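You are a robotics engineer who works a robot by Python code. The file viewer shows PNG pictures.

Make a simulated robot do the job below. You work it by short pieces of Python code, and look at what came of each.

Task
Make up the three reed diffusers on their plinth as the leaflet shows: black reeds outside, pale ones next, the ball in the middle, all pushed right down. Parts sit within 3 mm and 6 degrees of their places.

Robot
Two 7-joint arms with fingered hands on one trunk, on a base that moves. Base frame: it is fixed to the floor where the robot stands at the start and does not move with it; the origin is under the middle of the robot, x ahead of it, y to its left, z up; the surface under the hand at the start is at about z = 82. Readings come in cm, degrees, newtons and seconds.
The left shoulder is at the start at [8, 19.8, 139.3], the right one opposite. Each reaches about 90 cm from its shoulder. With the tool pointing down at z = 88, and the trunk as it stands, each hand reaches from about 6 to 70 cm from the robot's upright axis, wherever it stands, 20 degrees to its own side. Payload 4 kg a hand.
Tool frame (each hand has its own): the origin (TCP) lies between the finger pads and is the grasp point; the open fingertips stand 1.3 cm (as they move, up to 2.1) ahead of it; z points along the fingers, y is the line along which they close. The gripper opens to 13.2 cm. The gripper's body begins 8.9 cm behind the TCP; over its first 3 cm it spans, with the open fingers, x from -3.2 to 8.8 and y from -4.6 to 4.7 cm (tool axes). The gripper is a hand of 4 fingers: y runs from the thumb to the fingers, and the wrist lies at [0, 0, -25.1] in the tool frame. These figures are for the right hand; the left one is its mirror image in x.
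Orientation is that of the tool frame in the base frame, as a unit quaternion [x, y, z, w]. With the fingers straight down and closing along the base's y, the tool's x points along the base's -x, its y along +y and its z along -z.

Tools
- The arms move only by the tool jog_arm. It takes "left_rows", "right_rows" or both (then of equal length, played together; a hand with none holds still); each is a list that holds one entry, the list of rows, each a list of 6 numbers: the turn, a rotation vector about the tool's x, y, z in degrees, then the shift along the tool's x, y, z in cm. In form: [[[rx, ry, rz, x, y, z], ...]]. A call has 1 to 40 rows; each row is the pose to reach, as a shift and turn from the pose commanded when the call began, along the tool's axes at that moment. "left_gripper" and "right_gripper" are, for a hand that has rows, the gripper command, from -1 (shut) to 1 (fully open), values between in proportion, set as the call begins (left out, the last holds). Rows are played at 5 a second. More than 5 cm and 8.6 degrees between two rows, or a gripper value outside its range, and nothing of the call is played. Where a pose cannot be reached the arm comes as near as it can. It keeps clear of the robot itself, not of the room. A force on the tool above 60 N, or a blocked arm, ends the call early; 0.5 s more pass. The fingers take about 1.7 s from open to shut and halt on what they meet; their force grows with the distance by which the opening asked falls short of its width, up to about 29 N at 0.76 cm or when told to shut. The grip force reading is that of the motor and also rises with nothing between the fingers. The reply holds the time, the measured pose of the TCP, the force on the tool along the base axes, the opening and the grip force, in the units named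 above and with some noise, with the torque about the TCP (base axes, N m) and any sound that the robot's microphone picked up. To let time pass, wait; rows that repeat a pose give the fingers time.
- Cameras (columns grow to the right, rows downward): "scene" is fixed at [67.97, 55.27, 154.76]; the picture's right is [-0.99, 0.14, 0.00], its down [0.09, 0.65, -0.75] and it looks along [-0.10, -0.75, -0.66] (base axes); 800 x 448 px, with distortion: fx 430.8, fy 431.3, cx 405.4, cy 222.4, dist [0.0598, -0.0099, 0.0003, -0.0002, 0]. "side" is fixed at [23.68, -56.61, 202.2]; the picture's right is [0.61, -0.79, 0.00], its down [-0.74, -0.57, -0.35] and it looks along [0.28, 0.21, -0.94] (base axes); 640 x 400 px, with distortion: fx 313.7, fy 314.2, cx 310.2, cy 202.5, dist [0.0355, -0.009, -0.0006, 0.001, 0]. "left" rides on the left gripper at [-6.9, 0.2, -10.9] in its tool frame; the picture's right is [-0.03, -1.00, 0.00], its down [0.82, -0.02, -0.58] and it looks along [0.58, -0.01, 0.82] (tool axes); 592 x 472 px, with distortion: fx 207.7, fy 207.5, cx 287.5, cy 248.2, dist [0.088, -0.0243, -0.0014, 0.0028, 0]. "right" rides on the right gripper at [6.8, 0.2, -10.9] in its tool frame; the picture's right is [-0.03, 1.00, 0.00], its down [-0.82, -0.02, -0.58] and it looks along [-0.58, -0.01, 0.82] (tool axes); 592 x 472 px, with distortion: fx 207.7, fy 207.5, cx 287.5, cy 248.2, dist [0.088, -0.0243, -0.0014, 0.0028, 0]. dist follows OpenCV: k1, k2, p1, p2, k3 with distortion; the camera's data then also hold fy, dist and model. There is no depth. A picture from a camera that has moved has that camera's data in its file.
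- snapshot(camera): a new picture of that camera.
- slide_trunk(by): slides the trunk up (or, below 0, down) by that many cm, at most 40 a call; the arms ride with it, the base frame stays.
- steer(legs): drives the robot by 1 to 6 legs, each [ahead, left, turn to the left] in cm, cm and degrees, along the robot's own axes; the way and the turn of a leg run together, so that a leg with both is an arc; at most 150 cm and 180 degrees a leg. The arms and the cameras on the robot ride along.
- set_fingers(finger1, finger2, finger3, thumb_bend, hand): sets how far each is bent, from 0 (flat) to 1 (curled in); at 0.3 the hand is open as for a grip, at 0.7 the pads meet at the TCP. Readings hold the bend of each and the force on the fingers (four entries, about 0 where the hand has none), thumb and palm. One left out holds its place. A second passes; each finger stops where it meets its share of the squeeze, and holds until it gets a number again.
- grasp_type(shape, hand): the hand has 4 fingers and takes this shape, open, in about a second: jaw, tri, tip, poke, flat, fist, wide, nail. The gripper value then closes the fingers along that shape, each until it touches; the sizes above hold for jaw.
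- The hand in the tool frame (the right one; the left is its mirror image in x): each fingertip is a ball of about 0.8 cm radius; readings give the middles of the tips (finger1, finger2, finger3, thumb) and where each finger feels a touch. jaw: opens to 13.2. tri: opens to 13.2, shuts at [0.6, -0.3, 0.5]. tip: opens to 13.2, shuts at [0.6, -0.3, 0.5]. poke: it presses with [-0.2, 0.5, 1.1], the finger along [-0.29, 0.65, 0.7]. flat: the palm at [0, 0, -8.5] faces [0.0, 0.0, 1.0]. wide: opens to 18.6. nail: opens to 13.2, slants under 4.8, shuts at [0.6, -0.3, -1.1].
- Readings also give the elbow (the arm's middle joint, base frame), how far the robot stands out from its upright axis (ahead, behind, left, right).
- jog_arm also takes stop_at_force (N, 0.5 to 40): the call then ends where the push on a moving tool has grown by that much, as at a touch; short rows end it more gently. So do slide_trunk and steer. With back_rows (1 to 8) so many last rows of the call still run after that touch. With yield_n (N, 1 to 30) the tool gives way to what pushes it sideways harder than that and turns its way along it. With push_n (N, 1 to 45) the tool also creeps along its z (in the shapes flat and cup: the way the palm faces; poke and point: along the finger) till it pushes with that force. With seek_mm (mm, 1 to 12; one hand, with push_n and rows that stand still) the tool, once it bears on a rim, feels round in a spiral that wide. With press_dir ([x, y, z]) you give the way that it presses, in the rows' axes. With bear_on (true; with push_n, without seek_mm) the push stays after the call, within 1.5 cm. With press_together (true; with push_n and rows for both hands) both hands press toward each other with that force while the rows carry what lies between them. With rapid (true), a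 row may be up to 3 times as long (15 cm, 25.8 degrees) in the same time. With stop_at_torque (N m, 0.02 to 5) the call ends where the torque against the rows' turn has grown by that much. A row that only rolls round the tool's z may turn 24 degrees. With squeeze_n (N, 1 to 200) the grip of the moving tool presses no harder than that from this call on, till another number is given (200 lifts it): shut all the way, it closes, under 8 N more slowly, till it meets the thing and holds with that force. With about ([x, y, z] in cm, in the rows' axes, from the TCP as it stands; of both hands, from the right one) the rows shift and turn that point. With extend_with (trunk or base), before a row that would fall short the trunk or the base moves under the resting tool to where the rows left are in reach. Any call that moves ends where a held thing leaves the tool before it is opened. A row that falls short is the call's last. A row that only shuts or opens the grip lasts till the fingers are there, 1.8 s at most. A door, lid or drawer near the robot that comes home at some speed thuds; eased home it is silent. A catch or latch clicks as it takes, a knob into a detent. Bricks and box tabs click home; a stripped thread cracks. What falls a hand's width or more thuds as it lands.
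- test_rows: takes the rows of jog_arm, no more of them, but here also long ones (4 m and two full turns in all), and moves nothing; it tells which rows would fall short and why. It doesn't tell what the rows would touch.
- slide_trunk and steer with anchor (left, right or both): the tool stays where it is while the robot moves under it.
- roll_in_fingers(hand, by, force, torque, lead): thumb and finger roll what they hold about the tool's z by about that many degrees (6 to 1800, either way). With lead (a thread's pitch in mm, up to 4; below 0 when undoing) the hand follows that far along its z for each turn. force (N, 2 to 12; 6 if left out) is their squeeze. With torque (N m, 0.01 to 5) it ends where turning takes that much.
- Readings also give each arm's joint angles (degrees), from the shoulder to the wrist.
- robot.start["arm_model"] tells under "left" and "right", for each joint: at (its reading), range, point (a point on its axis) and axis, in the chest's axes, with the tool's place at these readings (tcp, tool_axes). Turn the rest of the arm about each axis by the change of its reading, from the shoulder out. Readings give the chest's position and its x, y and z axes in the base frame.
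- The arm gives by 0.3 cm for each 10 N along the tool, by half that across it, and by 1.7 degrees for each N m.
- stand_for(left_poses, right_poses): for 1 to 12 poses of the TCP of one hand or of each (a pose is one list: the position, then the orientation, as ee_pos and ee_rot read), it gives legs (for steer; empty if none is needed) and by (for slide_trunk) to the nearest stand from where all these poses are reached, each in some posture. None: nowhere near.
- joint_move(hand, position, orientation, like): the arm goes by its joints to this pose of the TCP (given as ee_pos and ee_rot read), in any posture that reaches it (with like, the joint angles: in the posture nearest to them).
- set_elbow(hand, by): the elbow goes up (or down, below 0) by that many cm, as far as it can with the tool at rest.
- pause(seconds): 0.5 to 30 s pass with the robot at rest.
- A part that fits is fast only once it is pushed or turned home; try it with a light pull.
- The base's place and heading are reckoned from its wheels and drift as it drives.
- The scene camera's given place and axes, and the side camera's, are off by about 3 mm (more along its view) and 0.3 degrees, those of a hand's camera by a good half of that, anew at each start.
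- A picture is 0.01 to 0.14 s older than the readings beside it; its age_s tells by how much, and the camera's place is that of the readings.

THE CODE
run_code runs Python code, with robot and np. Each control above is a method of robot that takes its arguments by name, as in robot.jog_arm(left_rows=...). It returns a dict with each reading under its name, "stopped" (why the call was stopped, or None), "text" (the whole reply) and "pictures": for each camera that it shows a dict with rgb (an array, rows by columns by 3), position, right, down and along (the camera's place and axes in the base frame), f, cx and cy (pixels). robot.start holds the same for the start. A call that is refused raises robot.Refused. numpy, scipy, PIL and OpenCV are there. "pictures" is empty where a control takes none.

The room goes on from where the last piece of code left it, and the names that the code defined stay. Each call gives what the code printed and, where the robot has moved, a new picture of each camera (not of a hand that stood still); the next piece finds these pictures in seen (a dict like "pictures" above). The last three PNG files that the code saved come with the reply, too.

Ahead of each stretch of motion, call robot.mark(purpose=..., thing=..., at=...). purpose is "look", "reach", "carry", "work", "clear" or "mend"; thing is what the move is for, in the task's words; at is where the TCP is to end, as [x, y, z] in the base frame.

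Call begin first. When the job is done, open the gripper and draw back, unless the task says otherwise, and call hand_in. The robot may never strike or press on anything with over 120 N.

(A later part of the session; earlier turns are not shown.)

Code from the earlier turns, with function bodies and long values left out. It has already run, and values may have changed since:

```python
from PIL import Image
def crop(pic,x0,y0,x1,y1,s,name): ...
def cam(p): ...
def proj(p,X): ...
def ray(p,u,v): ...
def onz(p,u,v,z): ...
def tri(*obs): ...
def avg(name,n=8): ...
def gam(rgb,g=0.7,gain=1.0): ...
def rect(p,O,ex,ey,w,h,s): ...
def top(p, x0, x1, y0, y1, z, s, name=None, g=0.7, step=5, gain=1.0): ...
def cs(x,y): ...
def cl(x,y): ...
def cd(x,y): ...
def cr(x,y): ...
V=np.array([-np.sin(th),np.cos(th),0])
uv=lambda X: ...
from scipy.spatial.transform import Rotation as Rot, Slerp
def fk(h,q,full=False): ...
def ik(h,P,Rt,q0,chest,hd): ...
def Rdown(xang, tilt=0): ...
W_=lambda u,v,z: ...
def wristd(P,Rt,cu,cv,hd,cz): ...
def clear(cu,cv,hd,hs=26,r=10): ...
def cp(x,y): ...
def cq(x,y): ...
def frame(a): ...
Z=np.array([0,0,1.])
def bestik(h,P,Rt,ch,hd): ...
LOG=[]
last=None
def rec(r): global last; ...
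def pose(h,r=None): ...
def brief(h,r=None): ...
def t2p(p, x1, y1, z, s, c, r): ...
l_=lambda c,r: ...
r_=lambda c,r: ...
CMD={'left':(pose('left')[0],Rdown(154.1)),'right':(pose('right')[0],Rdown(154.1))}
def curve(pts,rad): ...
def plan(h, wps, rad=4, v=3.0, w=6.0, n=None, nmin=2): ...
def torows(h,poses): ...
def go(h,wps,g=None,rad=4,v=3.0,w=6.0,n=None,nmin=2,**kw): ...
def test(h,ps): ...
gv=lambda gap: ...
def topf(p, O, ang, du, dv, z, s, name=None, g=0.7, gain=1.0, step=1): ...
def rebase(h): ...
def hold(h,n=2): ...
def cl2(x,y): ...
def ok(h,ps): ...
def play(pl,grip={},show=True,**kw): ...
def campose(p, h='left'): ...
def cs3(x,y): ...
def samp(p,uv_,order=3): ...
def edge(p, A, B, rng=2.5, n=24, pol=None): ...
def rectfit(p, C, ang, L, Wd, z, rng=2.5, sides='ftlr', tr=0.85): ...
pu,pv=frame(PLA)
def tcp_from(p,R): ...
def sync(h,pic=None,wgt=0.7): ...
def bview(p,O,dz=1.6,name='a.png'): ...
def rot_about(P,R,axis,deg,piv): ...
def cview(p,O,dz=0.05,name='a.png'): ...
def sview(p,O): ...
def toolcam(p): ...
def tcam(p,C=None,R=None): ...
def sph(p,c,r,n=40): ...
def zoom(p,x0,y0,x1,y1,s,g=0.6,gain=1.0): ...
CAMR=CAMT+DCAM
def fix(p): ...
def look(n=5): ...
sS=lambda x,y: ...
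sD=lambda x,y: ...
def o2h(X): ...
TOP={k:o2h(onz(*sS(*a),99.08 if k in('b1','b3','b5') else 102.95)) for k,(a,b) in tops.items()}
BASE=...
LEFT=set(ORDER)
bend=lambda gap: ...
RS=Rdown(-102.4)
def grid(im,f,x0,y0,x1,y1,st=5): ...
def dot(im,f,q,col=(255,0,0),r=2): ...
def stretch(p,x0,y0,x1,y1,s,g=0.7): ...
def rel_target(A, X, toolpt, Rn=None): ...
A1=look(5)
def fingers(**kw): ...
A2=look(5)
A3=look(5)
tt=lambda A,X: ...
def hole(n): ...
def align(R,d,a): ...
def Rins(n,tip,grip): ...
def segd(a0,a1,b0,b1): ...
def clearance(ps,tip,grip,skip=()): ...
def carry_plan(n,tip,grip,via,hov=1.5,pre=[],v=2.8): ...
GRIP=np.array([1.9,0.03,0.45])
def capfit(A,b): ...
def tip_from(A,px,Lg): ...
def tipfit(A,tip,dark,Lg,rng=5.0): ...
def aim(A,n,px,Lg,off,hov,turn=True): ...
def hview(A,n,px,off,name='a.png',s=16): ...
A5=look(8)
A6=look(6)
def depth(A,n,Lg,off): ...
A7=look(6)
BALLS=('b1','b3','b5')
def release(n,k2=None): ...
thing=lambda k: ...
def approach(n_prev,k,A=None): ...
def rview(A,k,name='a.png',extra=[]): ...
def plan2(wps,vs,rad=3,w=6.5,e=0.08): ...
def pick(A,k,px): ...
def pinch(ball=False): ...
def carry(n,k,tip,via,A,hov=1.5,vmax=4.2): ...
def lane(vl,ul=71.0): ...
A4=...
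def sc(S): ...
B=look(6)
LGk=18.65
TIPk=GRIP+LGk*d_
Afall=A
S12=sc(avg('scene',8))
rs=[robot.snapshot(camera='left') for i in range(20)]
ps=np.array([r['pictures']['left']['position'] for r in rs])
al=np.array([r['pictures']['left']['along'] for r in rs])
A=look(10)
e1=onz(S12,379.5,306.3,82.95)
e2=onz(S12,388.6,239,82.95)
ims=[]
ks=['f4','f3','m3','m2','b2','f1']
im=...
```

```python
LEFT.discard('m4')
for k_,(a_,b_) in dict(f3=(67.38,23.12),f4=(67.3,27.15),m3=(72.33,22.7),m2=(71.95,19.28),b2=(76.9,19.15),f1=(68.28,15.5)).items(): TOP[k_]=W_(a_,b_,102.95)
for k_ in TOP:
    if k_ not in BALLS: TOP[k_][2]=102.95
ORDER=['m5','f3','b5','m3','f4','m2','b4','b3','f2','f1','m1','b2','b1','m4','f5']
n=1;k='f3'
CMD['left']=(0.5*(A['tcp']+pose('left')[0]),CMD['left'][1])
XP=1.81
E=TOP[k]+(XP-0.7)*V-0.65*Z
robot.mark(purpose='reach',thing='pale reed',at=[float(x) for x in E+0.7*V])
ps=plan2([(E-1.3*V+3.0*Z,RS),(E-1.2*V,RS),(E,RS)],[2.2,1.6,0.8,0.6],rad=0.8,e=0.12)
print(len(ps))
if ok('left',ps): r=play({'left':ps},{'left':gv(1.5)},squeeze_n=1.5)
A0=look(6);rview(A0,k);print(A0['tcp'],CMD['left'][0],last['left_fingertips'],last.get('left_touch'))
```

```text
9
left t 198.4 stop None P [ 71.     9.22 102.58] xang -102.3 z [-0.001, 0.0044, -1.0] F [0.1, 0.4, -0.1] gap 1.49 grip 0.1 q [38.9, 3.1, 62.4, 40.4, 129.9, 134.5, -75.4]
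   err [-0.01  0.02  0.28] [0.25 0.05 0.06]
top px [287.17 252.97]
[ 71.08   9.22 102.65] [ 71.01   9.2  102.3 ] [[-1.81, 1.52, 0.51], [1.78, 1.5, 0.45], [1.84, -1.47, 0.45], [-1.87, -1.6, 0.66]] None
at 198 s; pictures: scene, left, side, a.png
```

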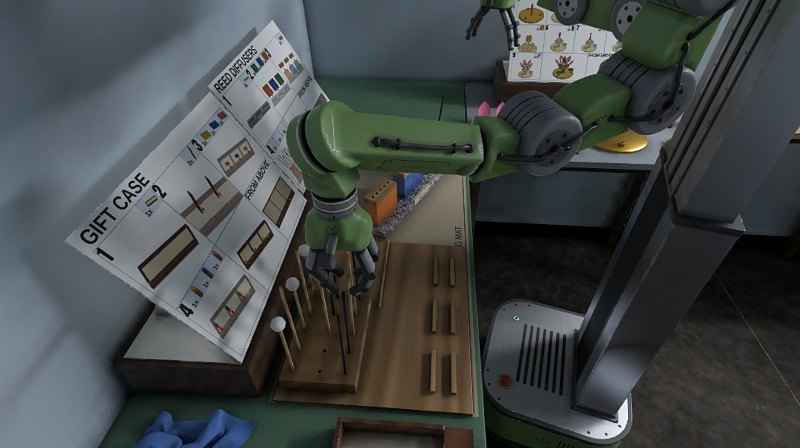

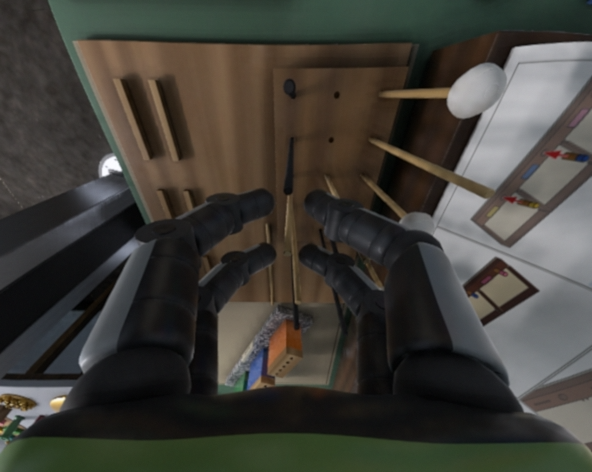

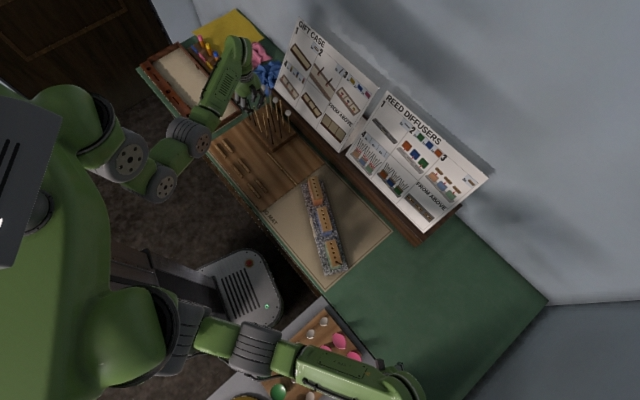

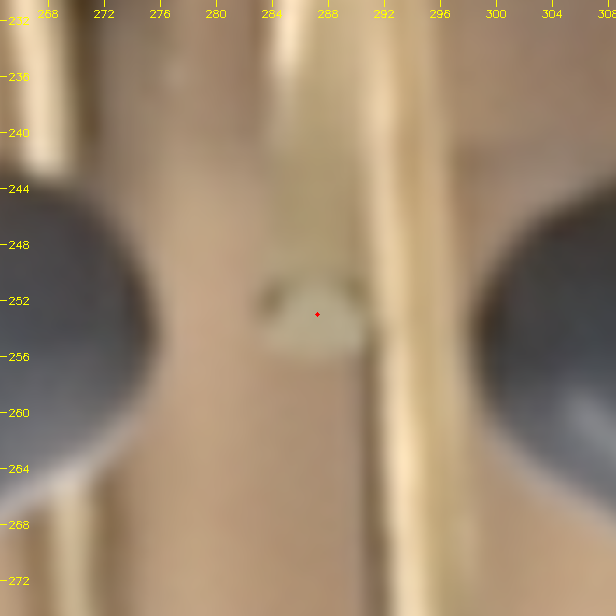

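```python
def zest(A): return 0.5*(A['tcp'][2]+pose('left')[0][2])
def topx(A,px,k,z=None):
    zt=(zest(A) if z is None else z)-TOP[k][2]
    t=onz(tcam(A,CAMR),px[0],px[1],zt)
    b=tt(A,BASE[k]);g=t+(b-t)*(0.45-zt)/(b[2]-zt) if k not in BALLS else t
    print('top in tool',t,'at pinch',g,'z %.2f'%(zt+TOP[k][2]));return t,g
t_,g_=topx(A0,(287.0,253.6),k);z0=zest(A0)
P,R=CMD['left'];dz=0.25;Pn=P+R@np.array([g_[0]-XP,g_[1]-0.02,dz])
go('left',[(Pn,R)],v=0.6,show=False)
B=look(6);rview(B,k);print(B['tcp'],pose('left')[0],z0-dz)
```

```text
top in tool [ 1.18  0.07 -0.34] at pinch [1.18 0.04 0.45] z 102.61
top px [288.96 261.8 ]
[ 71.07   9.8  102.46] [ 71.13   9.8  102.38] 102.36428717076065
at 199 s; pictures: scene, left, side, a.png
```

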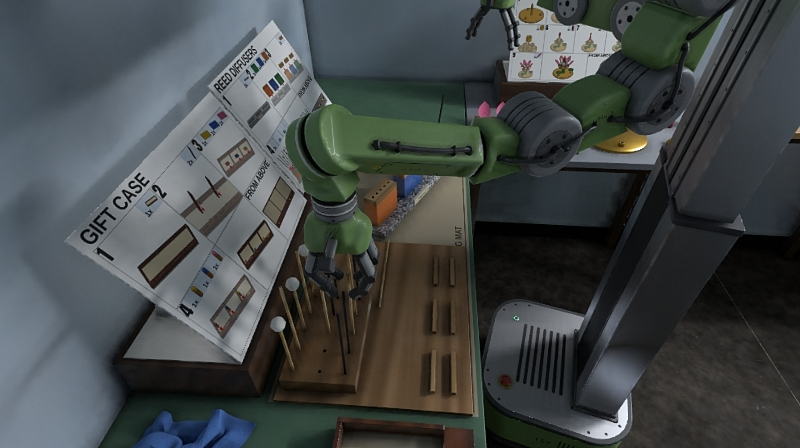

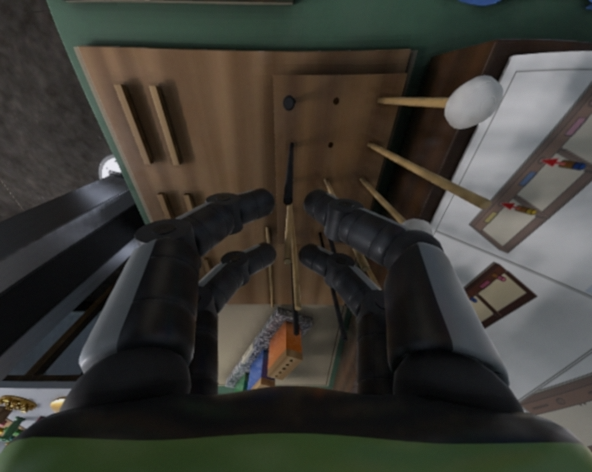

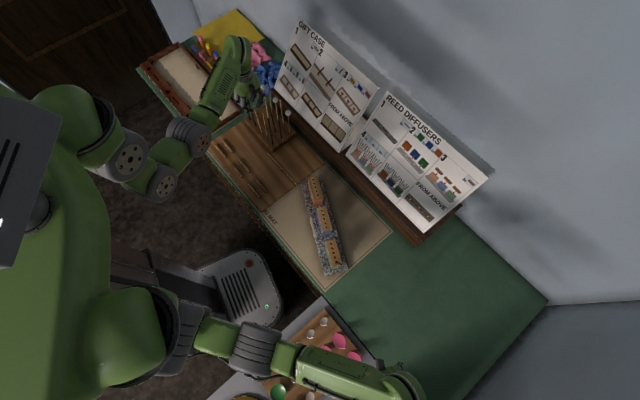

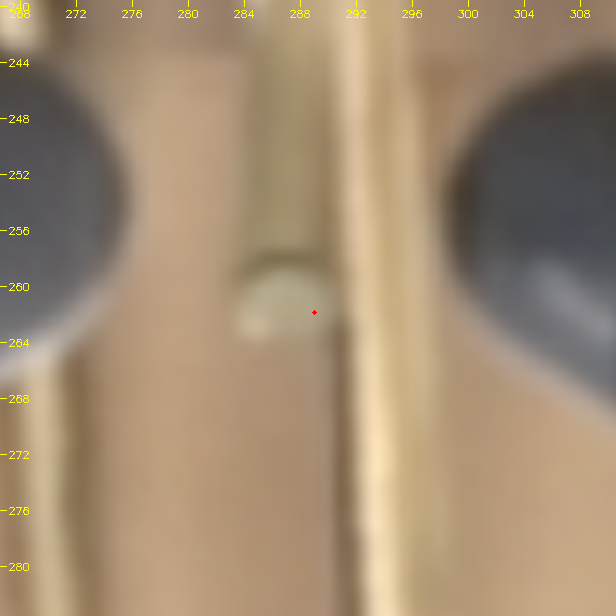

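```python
t_,g_=topx(B,(286.9,261.5),k)
r=fingers(finger2=0.696,finger3=0.696);B1=look(6);print(B1['tcp'],pose('left')[0])
r=rec(robot.pause(seconds=2));print(r['left_finger forces'],r.get('left_touch'),r['left_fingertips'][1:3]);B2=look(6);print(B2['tcp'],pose('left')[0])
def pv_(pics,name='a.png',y0=240):
    ims=[]
    for P_ in pics:
        im,f=stretch(P_,274,y0,300,y0+36,13,0.6);grid(im,f,274,y0,300,y0+36,2);ims.append(im)
    Image.fromarray(np.hstack(ims)).save(name)
pv_([B,B1,B2])
```

```text
top in tool [ 1.66  0.06 -0.53] at pinch [1.66 0.03 0.45] z 102.42
bend [0.65, 0.67, 0.67, 0.66] forces [0.0, 0.0, 0.0, 0.1, 0.0, 0.1] tips [[1.78, 1.43, 0.52], [1.78, -1.3, 0.48]] touch None F [0.0, -0.2, -0.6] None
[ 71.06   9.78 102.48] [ 71.12   9.78 102.39]
[0.1, 0.1, 0.2, 0.1, 0.0, 0.0] None [[1.73, 1.02, 0.53], [1.84, -1.05, 0.52]]
[ 71.06   9.78 102.48] [ 71.12   9.79 102.39]
at 202 s; pictures: scene, side, a.png
```

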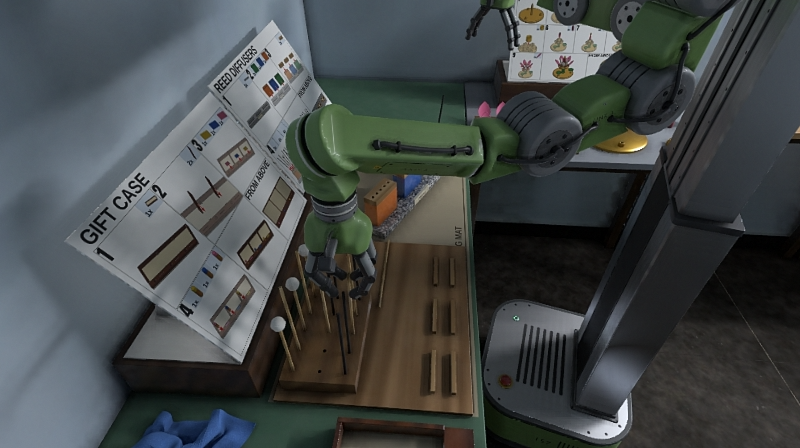

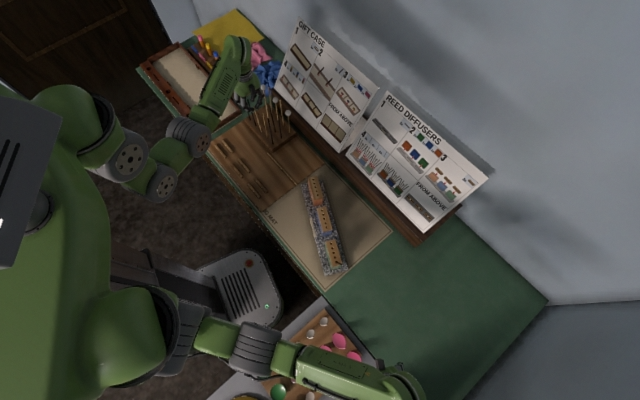

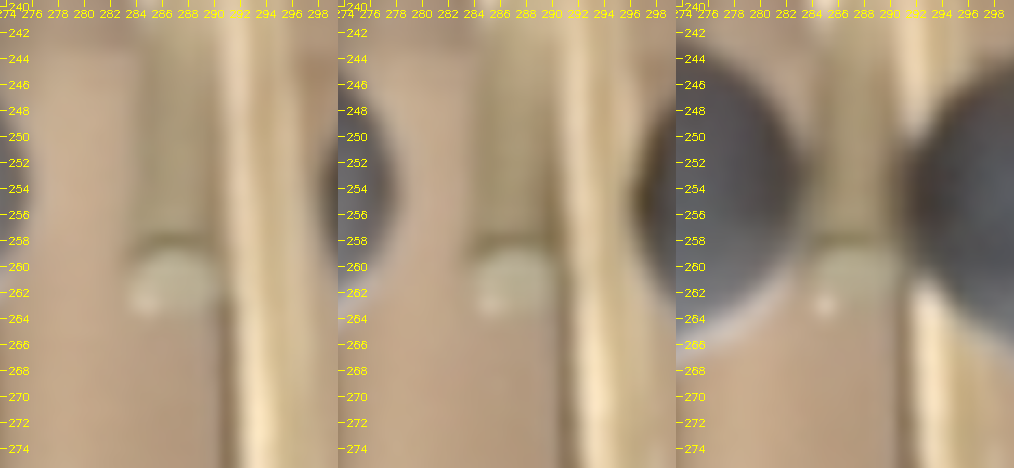

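```python
pics=[B2]
for s_ in (1.5,2.5):
    r=rec(robot.pause(seconds=s_));print(r['time'],r['left_bend'],r['left_finger forces'],r.get('left_touch'),r['left_fingertips'][1:3]);pics.append(look(6))
pv_(pics)
```

```text
203.6 [0.65, 0.69, 0.69, 0.66] [0.0, 0.0, 0.0, 0.0, 0.0, 0.0] None [[1.73, 1.02, 0.53], [1.84, -1.05, 0.52]]
206.1 [0.65, 0.69, 0.69, 0.66] [0.1, 0.1, 0.1, 0.0, 0.1, 0.1] None [[1.73, 1.02, 0.53], [1.84, -1.05, 0.52]]
at 206 s; pictures: scene, side, a.png
```

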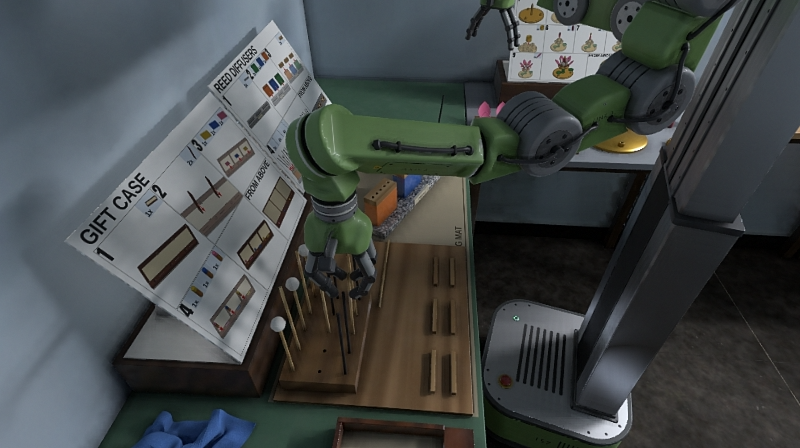

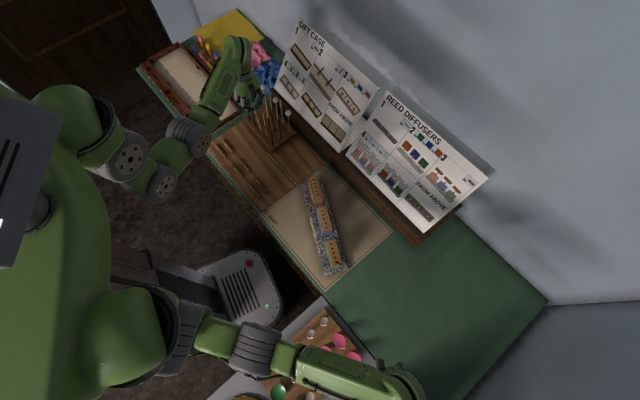

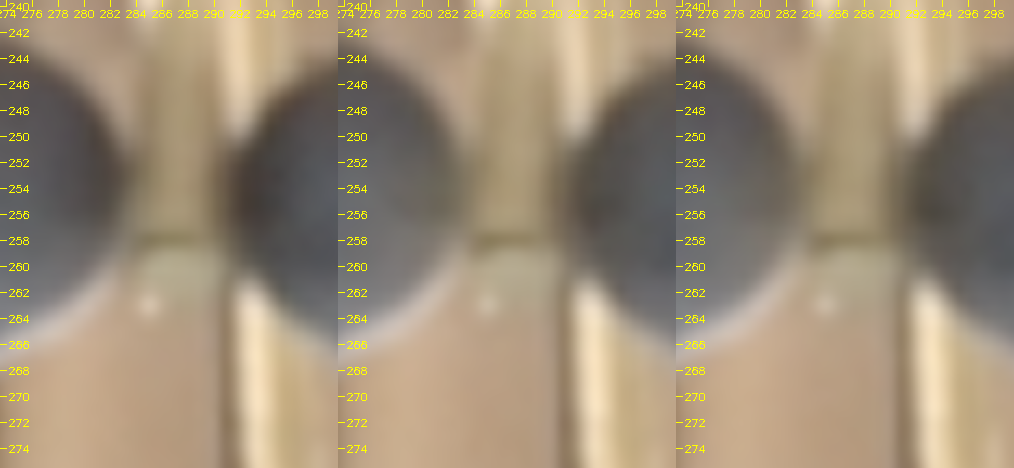

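```python
pics=[pics[-1]]
r=fingers(finger2=0.72,finger3=0.72);pics.append(look(6))
r=rec(robot.pause(seconds=2));print(r['time'],r['left_bend'],r['left_finger forces'],r.get('left_touch'),r['left_fingertips'][1:3]);pics.append(look(6))
pv_(pics)
```

```text
bend [0.65, 0.7, 0.7, 0.66] forces [0.0, 1.0, 1.1, 0.0, 0.0, 0.0] tips [[1.82, 0.88, 0.51], [1.75, -0.84, 0.47]] touch [None, [1.73, 0.25, 0.4], [1.67, -0.22, 0.5], None] F [-0.5, -0.3, 0.4] None
209.0 [0.65, 0.7, 0.7, 0.66] [0.0, 1.1, 1.0, 0.0, 0.1, 0.0] [None, [1.72, 0.24, 0.41], [1.73, -0.14, 0.55], None] [[1.82, 0.88, 0.51], [1.75, -0.84, 0.47]]
at 209 s; pictures: scene, side, a.png
```

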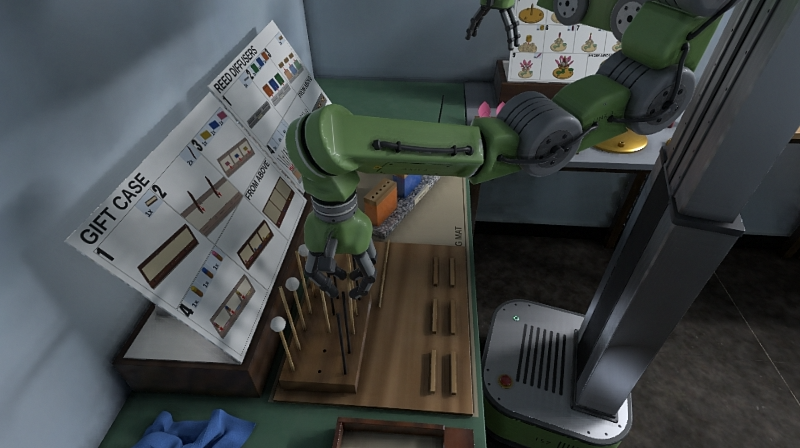

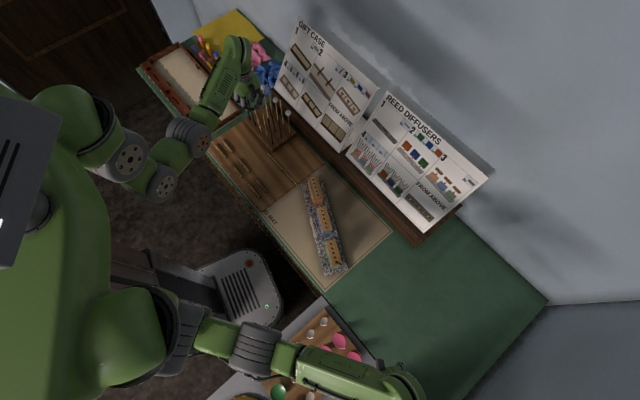

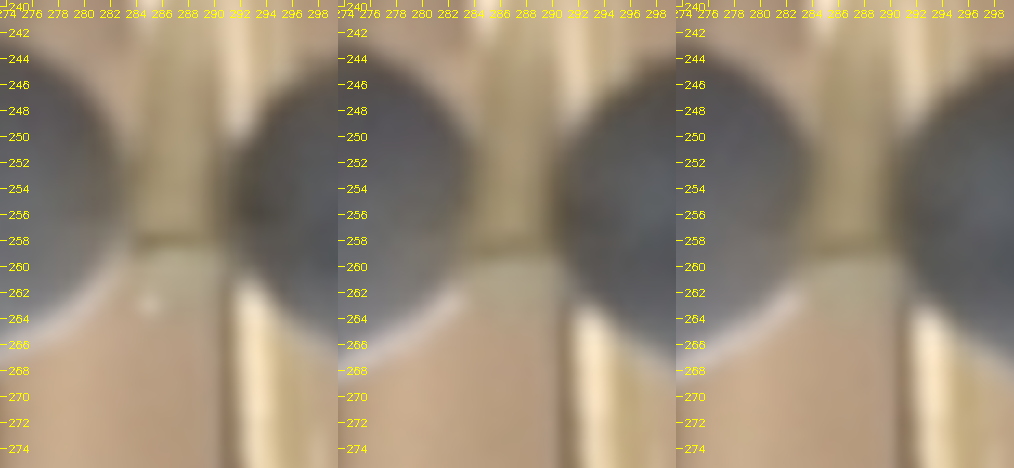

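```python
pics.append(look(30))
def prof(P_):
    im=np.asarray(P_['rgb'],float);sub=im[252:270,286:290].mean(1);return sub/sub.mean(0)
def shift(Pa,Pb):
    a,b=prof(Pa),prof(Pb);ys=np.arange(3,15,0.25);best=[]
    from scipy.interpolate import CubicSpline
    fa,fb=CubicSpline(np.arange(18),a),CubicSpline(np.arange(18),b)
    ds=np.arange(-2,2,0.02);c=[np.sum((fa(ys-d/2)-fb(ys+d/2)-(fa(ys-d/2)-fb(ys+d/2)).mean(0))**2) for d in ds];return ds[np.argmin(c)]
print(shift(pics[0],pics[1]),shift(pics[1],pics[2]),shift(pics[1],pics[3]),shift(pics[2],pics[3]))
```

```text
0.6400000000000023 1.7763568394002505e-15 1.7763568394002505e-15 -0.01999999999999824
at 209 s; pictures: none, as the robot has not moved
```

```python
def setgrip(B,k,r=None):
    global GRIP,LGk,TIPk
    t=(r or last)['left_touch'];g=0.5*(np.array(t[1])+np.array(t[2]));GRIP=np.array([g[0],0.02,0.46])
    z=zest(B);LGk=z-0.46-82.87
    bt=tt(B,BASE[k]);d_=(bt-GRIP)/np.linalg.norm(bt-GRIP);TIPk=GRIP+LGk*d_
    TOP[k]=B['tcp']+B['R']@(GRIP-d_*(TOP[k][2]-z+0.46))
    print('grip',GRIP,'LG %.2f'%LGk,'tip',TIPk)
B=pics[-1];setgrip(B,k)
def front(v): return [(W_(64.3,v-0.5,90.0),2.0),(W_(64.3,min(12,v-5),91),3.8),(W_(67,0,93.8),4.2)]
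r=carry(1,k,TIPk,front(23.1),B)
if r is not None:
    print(r['left_finger forces'],r.get('left_touch'))
    A=look(8);off=capfit(A,0);px=tipfit(A,TIPk,False,LGk);print(px,proj(tcam(A,CAMR),TIPk))
    hview(A,1,px,off,s=14);pv_([B,A],'b.png')
```

```text
grip [1.73 0.02 0.46] LG 19.10 tip [ 1.75 -0.72 19.54]
30 {0: 1.35, 'caps': 1.49, 'f2': 3.27, 'f1': 3.28}
left t 216.0 stop None P [ 45.59 -50.9  112.67] xang -127.6 z [0.0443, 0.122, -0.9915] F [1.4, 0.4, 0.2] gap 1.7 grip 0.9 q [-42.8, 31.5, 55.6, 20.7, 113.4, 149.3, -31.8]
   err [ 0.14 -0.16 -0.14] [ 0.05 -0.01 -0.02]
    ['left_touch: [-, [1.7, 0.22, 0.56], [1.54, -0.28, 0.47], -]']
[0.0, 0.8, 0.8, 0.1, 0.1, 0.1] [None, [1.7, 0.22, 0.56], [1.54, -0.28, 0.47], None]
cap du,dv 0.19 0.02 width [3.65 3.64 3.6 ] mid [-0.    0.01  0.01] far [-4.54 -4.78 -4.65 -4.57 -4.59 -4.61]
[289.38 168.5 ] [292.9 172.3]
at 216 s; pictures: scene, left, side, a.png, b.png
```

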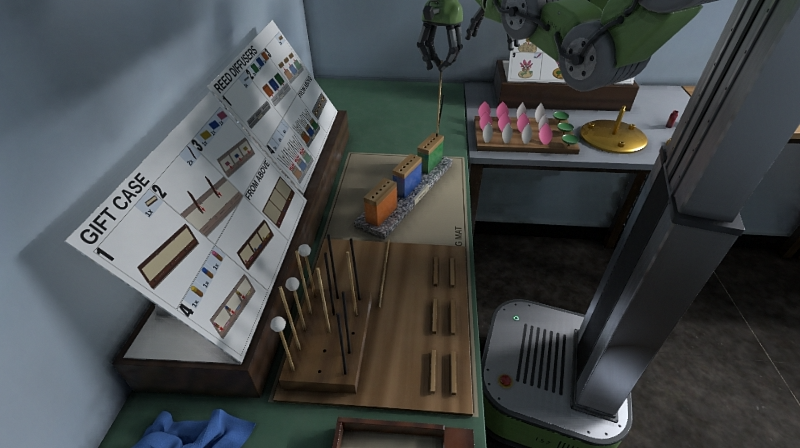

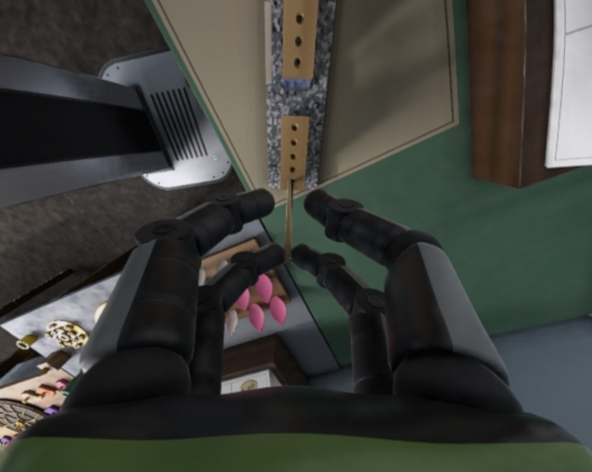

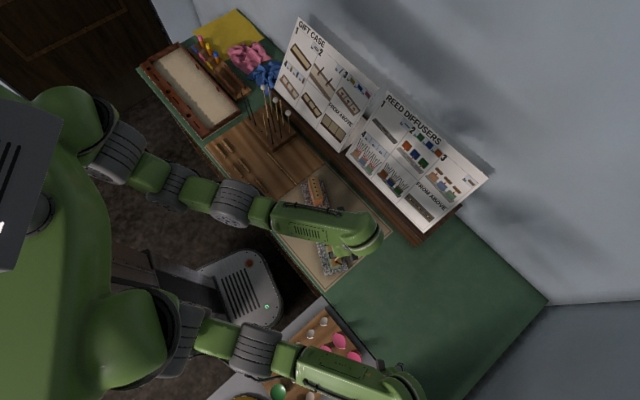

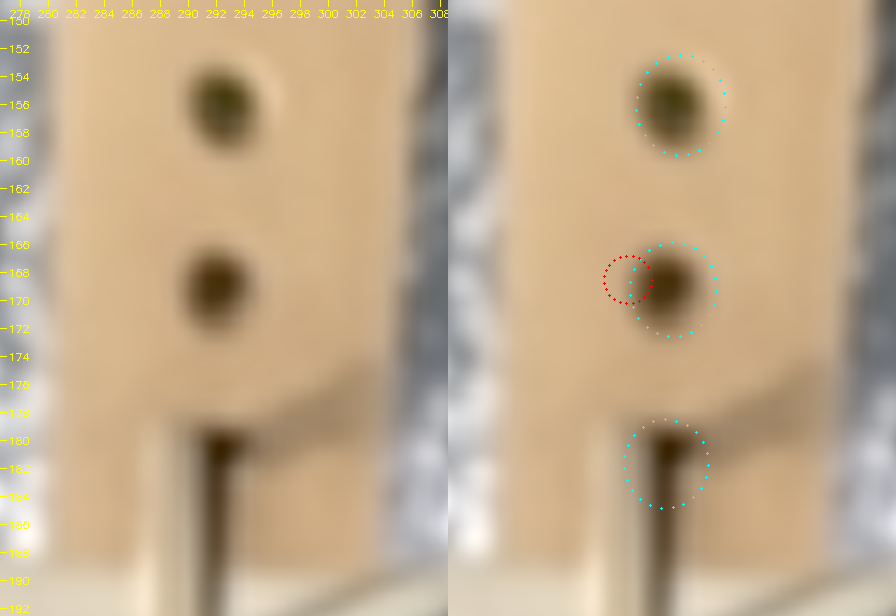

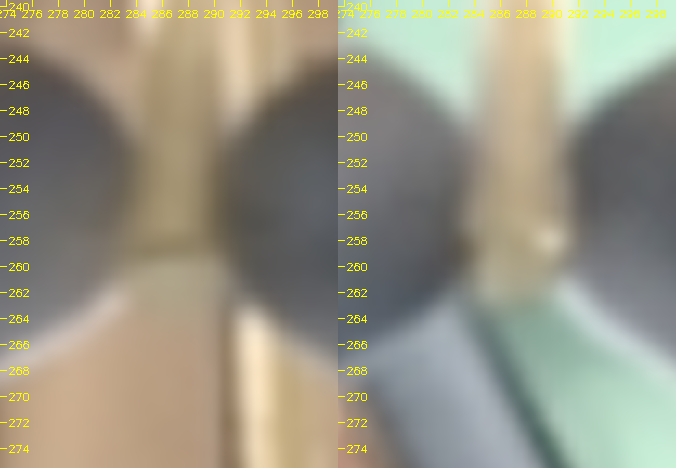

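```python
im,f=stretch(A,278,168,302,200,28,1.0);grid(im,f,278,168,302,200,2);Image.fromarray(im).save('a.png')
GRIP=np.array([1.63,0.0,0.46])
px=np.array([289.1,179.6])
TIPk,Pn,Rn=aim(A,1,px,LGk,off,0.5);print(Pn-CMD['left'][0])
```

```text
tip tool [ 2.75 -0.22 19.52] height 1.31 lateral u -0.43 t -1.08 tilt err u -1.5 t -3.2
[-0.03  0.11 -0.68]
at 216 s; pictures: a.png
```

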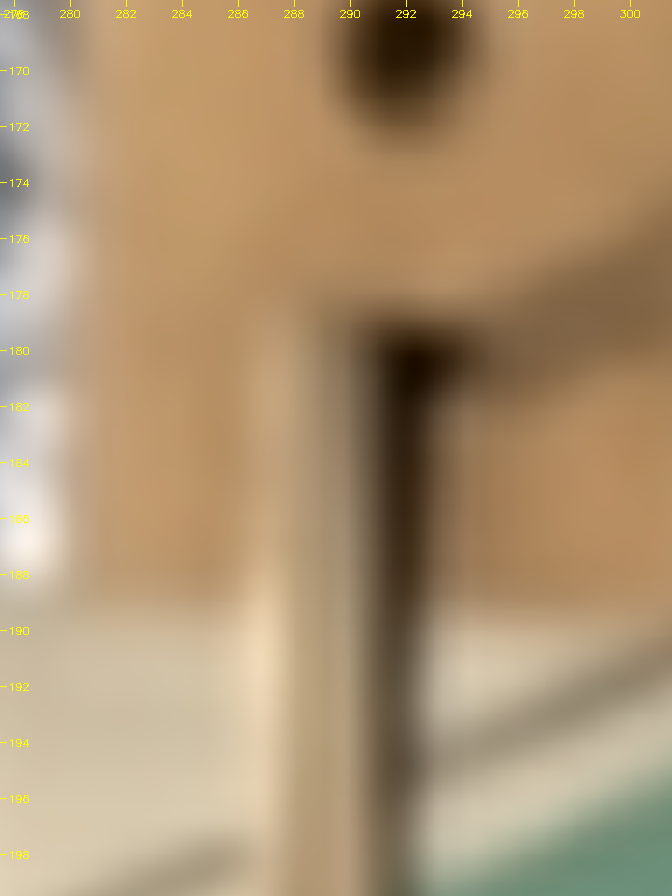

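```python
px=np.array([288.7,178.9])
TIPk,Pn,Rn=aim(A,1,px,LGk,off,0.45,False)
r=go('left',[(Pn,Rn)],v=0.6,show=False);print(r['left_finger forces'],r.get('left_touch'))
Aprev=A;A=look(12);off=capfit(A,0)
hview(A,1,px,off,s=14);pv_([Aprev,A],'b.png');aim(A,1,px,LGk,off,0.2,False)
q=proj(A,hole(1)[0]+off);x0,y0=round(q[0]-12),round(q[1]-12)
im,f=stretch(A,x0,y0,x0+24,y0+28,28,1.0);grid(im,f,x0,y0,x0+24,y0+28,2);Image.fromarray(im).save('c.png')
```

```text
tip tool [ 2.66 -0.16 19.53] height 1.31 lateral u -0.49 t -0.99 tilt err u -1.7 t -2.9
[0.0, 0.7, 0.8, 0.0, 0.0, 0.0] [None, [1.7, 0.24, 0.51], [1.6, -0.32, 0.53], None]
cap du,dv 0.15 -0.06 width [3.62 3.67 3.6 ] mid [0.03 0.04 0.04] far [-4.78 -4.78 -4.69 -4.61 -4.61 -4.59]
tip tool [ 2.66 -0.16 19.53] height 0.44 lateral u -0.20 t 0.13 tilt err u -1.8 t -3.0
at 217 s; pictures: scene, left, side, a.png, b.png, c.png
```

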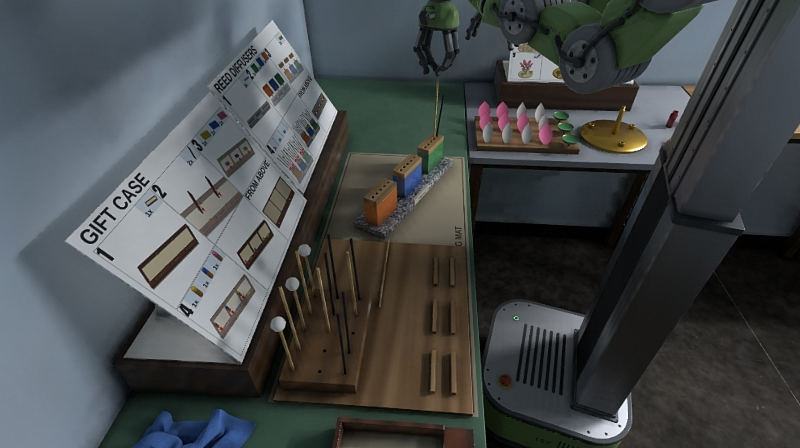

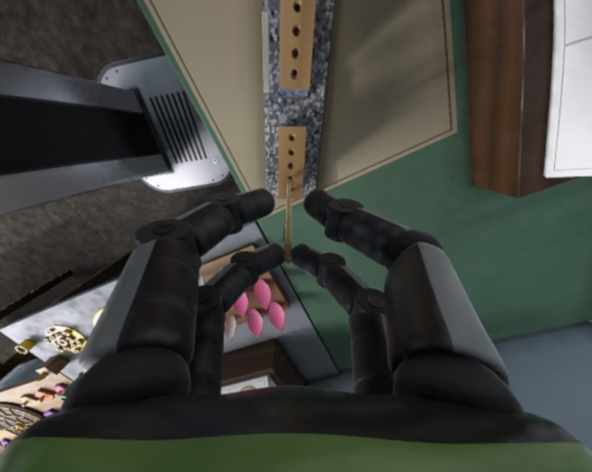

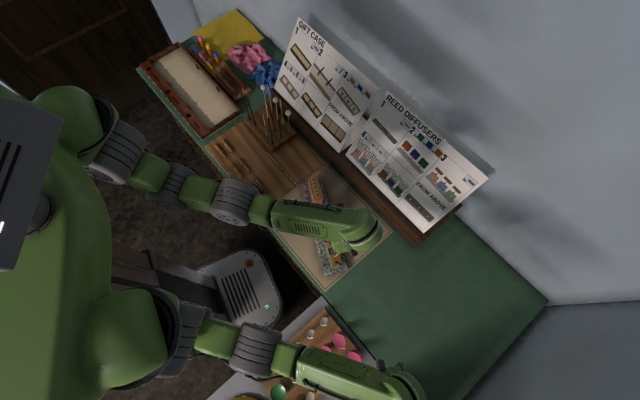

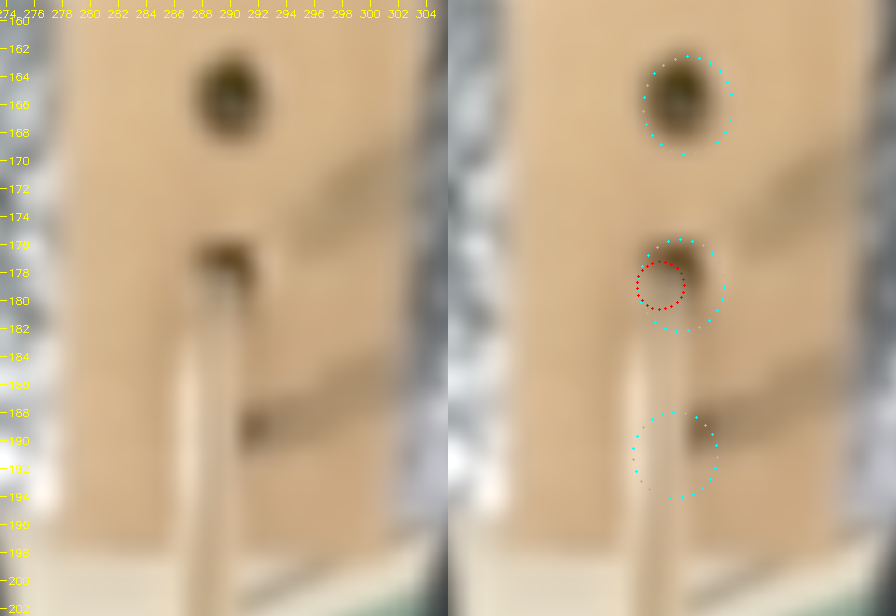

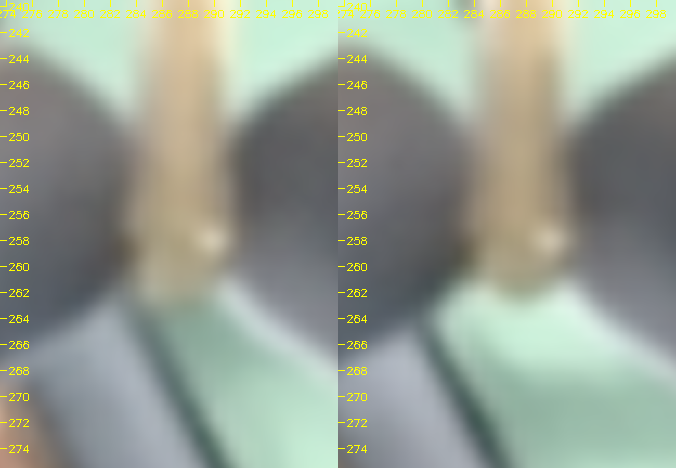

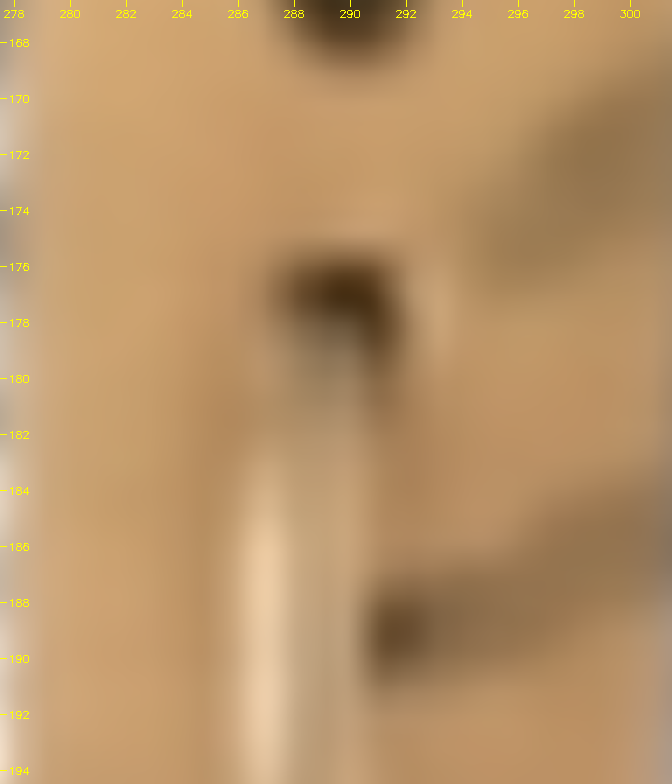

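```python
def ins_rows(A,n,px,Lg,off,ds,ss):
    tip=tip_from(A,px,Lg);H,a=hole(n);H=H+off;P,R=CMD['left']
    Rr=align(A['R'],tip-GRIP,a);rv=Rot.from_matrix(Rr@A['R'].T).as_rotvec();out=[]
    for d,s in zip(ds,ss):
        Q=Rot.from_rotvec(rv*s).as_matrix();out.append((P+(H-d*a-Q@A['R']@tip-A['tcp']),Q@R))
    return out
px=np.array([288.8,179.5]);off_=off-0.04*pu
H,a=hole(1)
ps=ins_rows(A,1,px,LGk,off_,[-0.25,0.0,0.3,0.6,1.0,1.5],[0,0,0.15,0.5,0.85,1])
robot.mark(purpose='work',thing='pale reed',at=[float(x) for x in ps[-1][0]-6.85*a])
r=play({'left':ps},show=False);print(r['stopped'],r['left_finger forces'],r.get('left_touch'))
Aprev=A;A=look(12);off=capfit(A,0);depth(A,1,LGk,off)
hview(A,1,px,off,s=14);pv_([Aprev,A],'b.png')
```

```text
None [0.0, 0.9, 0.8, 0.1, 0.1, 0.0] [None, [1.68, 0.18, 0.51], [1.61, -0.26, 0.54], None]
cap du,dv 0.05 -0.09 width [3.66 3.62 3.65] mid [-0.04 -0.    0.02] far [-4.68 -4.77 -4.74 -4.48 -4.5  -4.5 ]
depth 1.54 grip lateral u 0.05 t 0.03
at 219 s; pictures: scene, left, side, a.png, b.png
```

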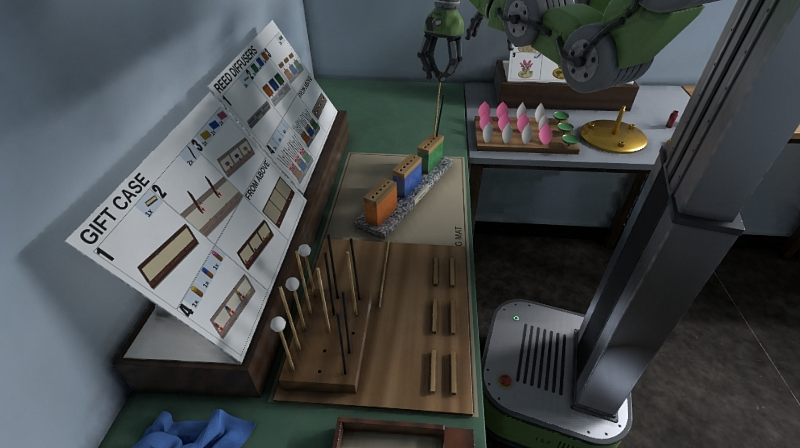

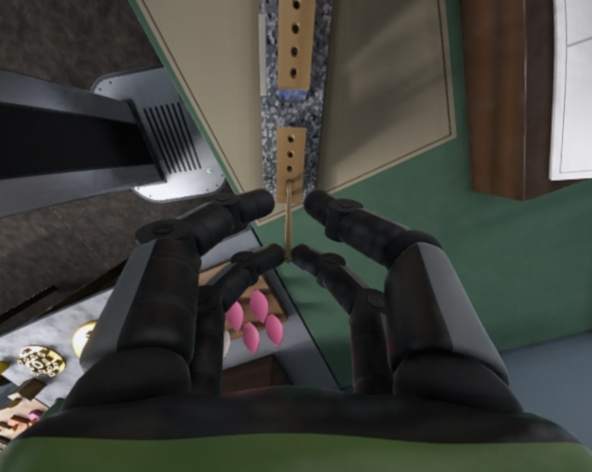

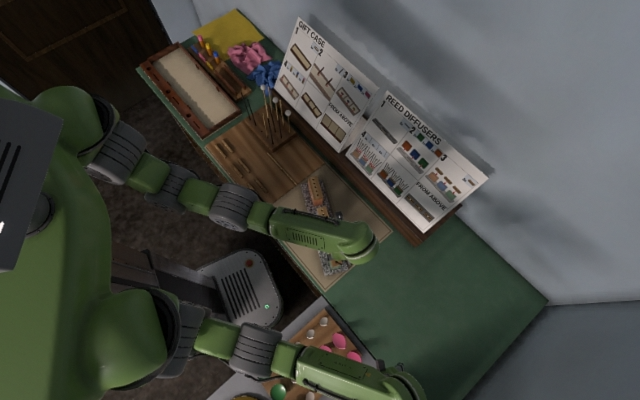

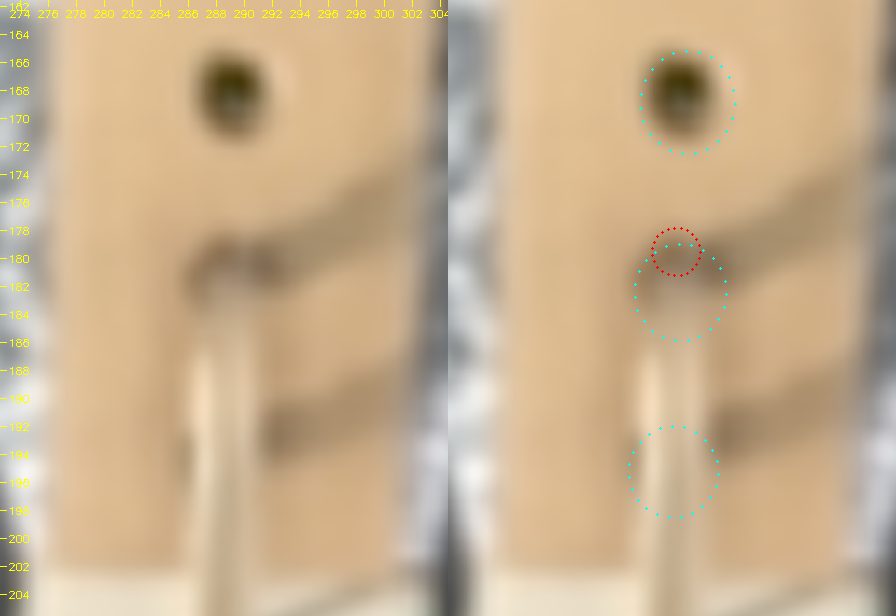

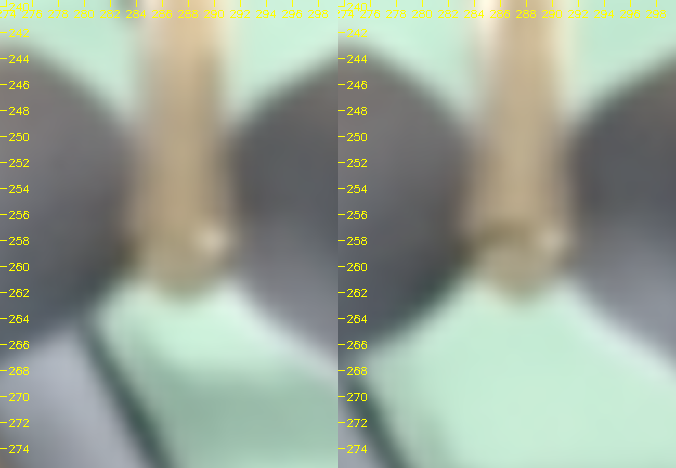

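```python
def push_rows(n,d0,d1):
    a=hole(n)[1];P,R=CMD['left'];L=d1-d0
    fr=[0.06,0.16,0.29,0.42,0.55,0.67,0.78,0.86,0.92,0.965,1.0]
    return [(P-a*L*f_,R) for f_ in fr]
ps=push_rows(1,1.54,8.7)
r=play({'left':ps},show=False,stop_at_force=3);print(r['stopped'],r['left_finger forces'],r.get('left_touch'),r['left_wrist_force'])
Aprev=A;A=look(12);off2=capfit(A,0);depth(A,1,LGk,off2)
pv_([Aprev,A],'b.png')
```

```text
['stopped in row 11 (left hand): the held thing left the tool; the commanded pose is now the measured one']
stopped in row 11 (left hand): the held thing left the tool; the commanded pose is now the measured one [0.0, 0.1, 0.0, 0.0, 0.0, 0.1] None [-0.2, 0.0, 0.8]
cap du,dv 0.16 0.02 width [3.6  3.6  3.41] mid [-0.02 -0.01  0.05] far [-4.74 -4.67 -4.61 -4.59 -4.59 -4.61]
depth 8.76 grip lateral u 0.11 t 0.02
at 222 s; pictures: scene, left, side, b.png
```

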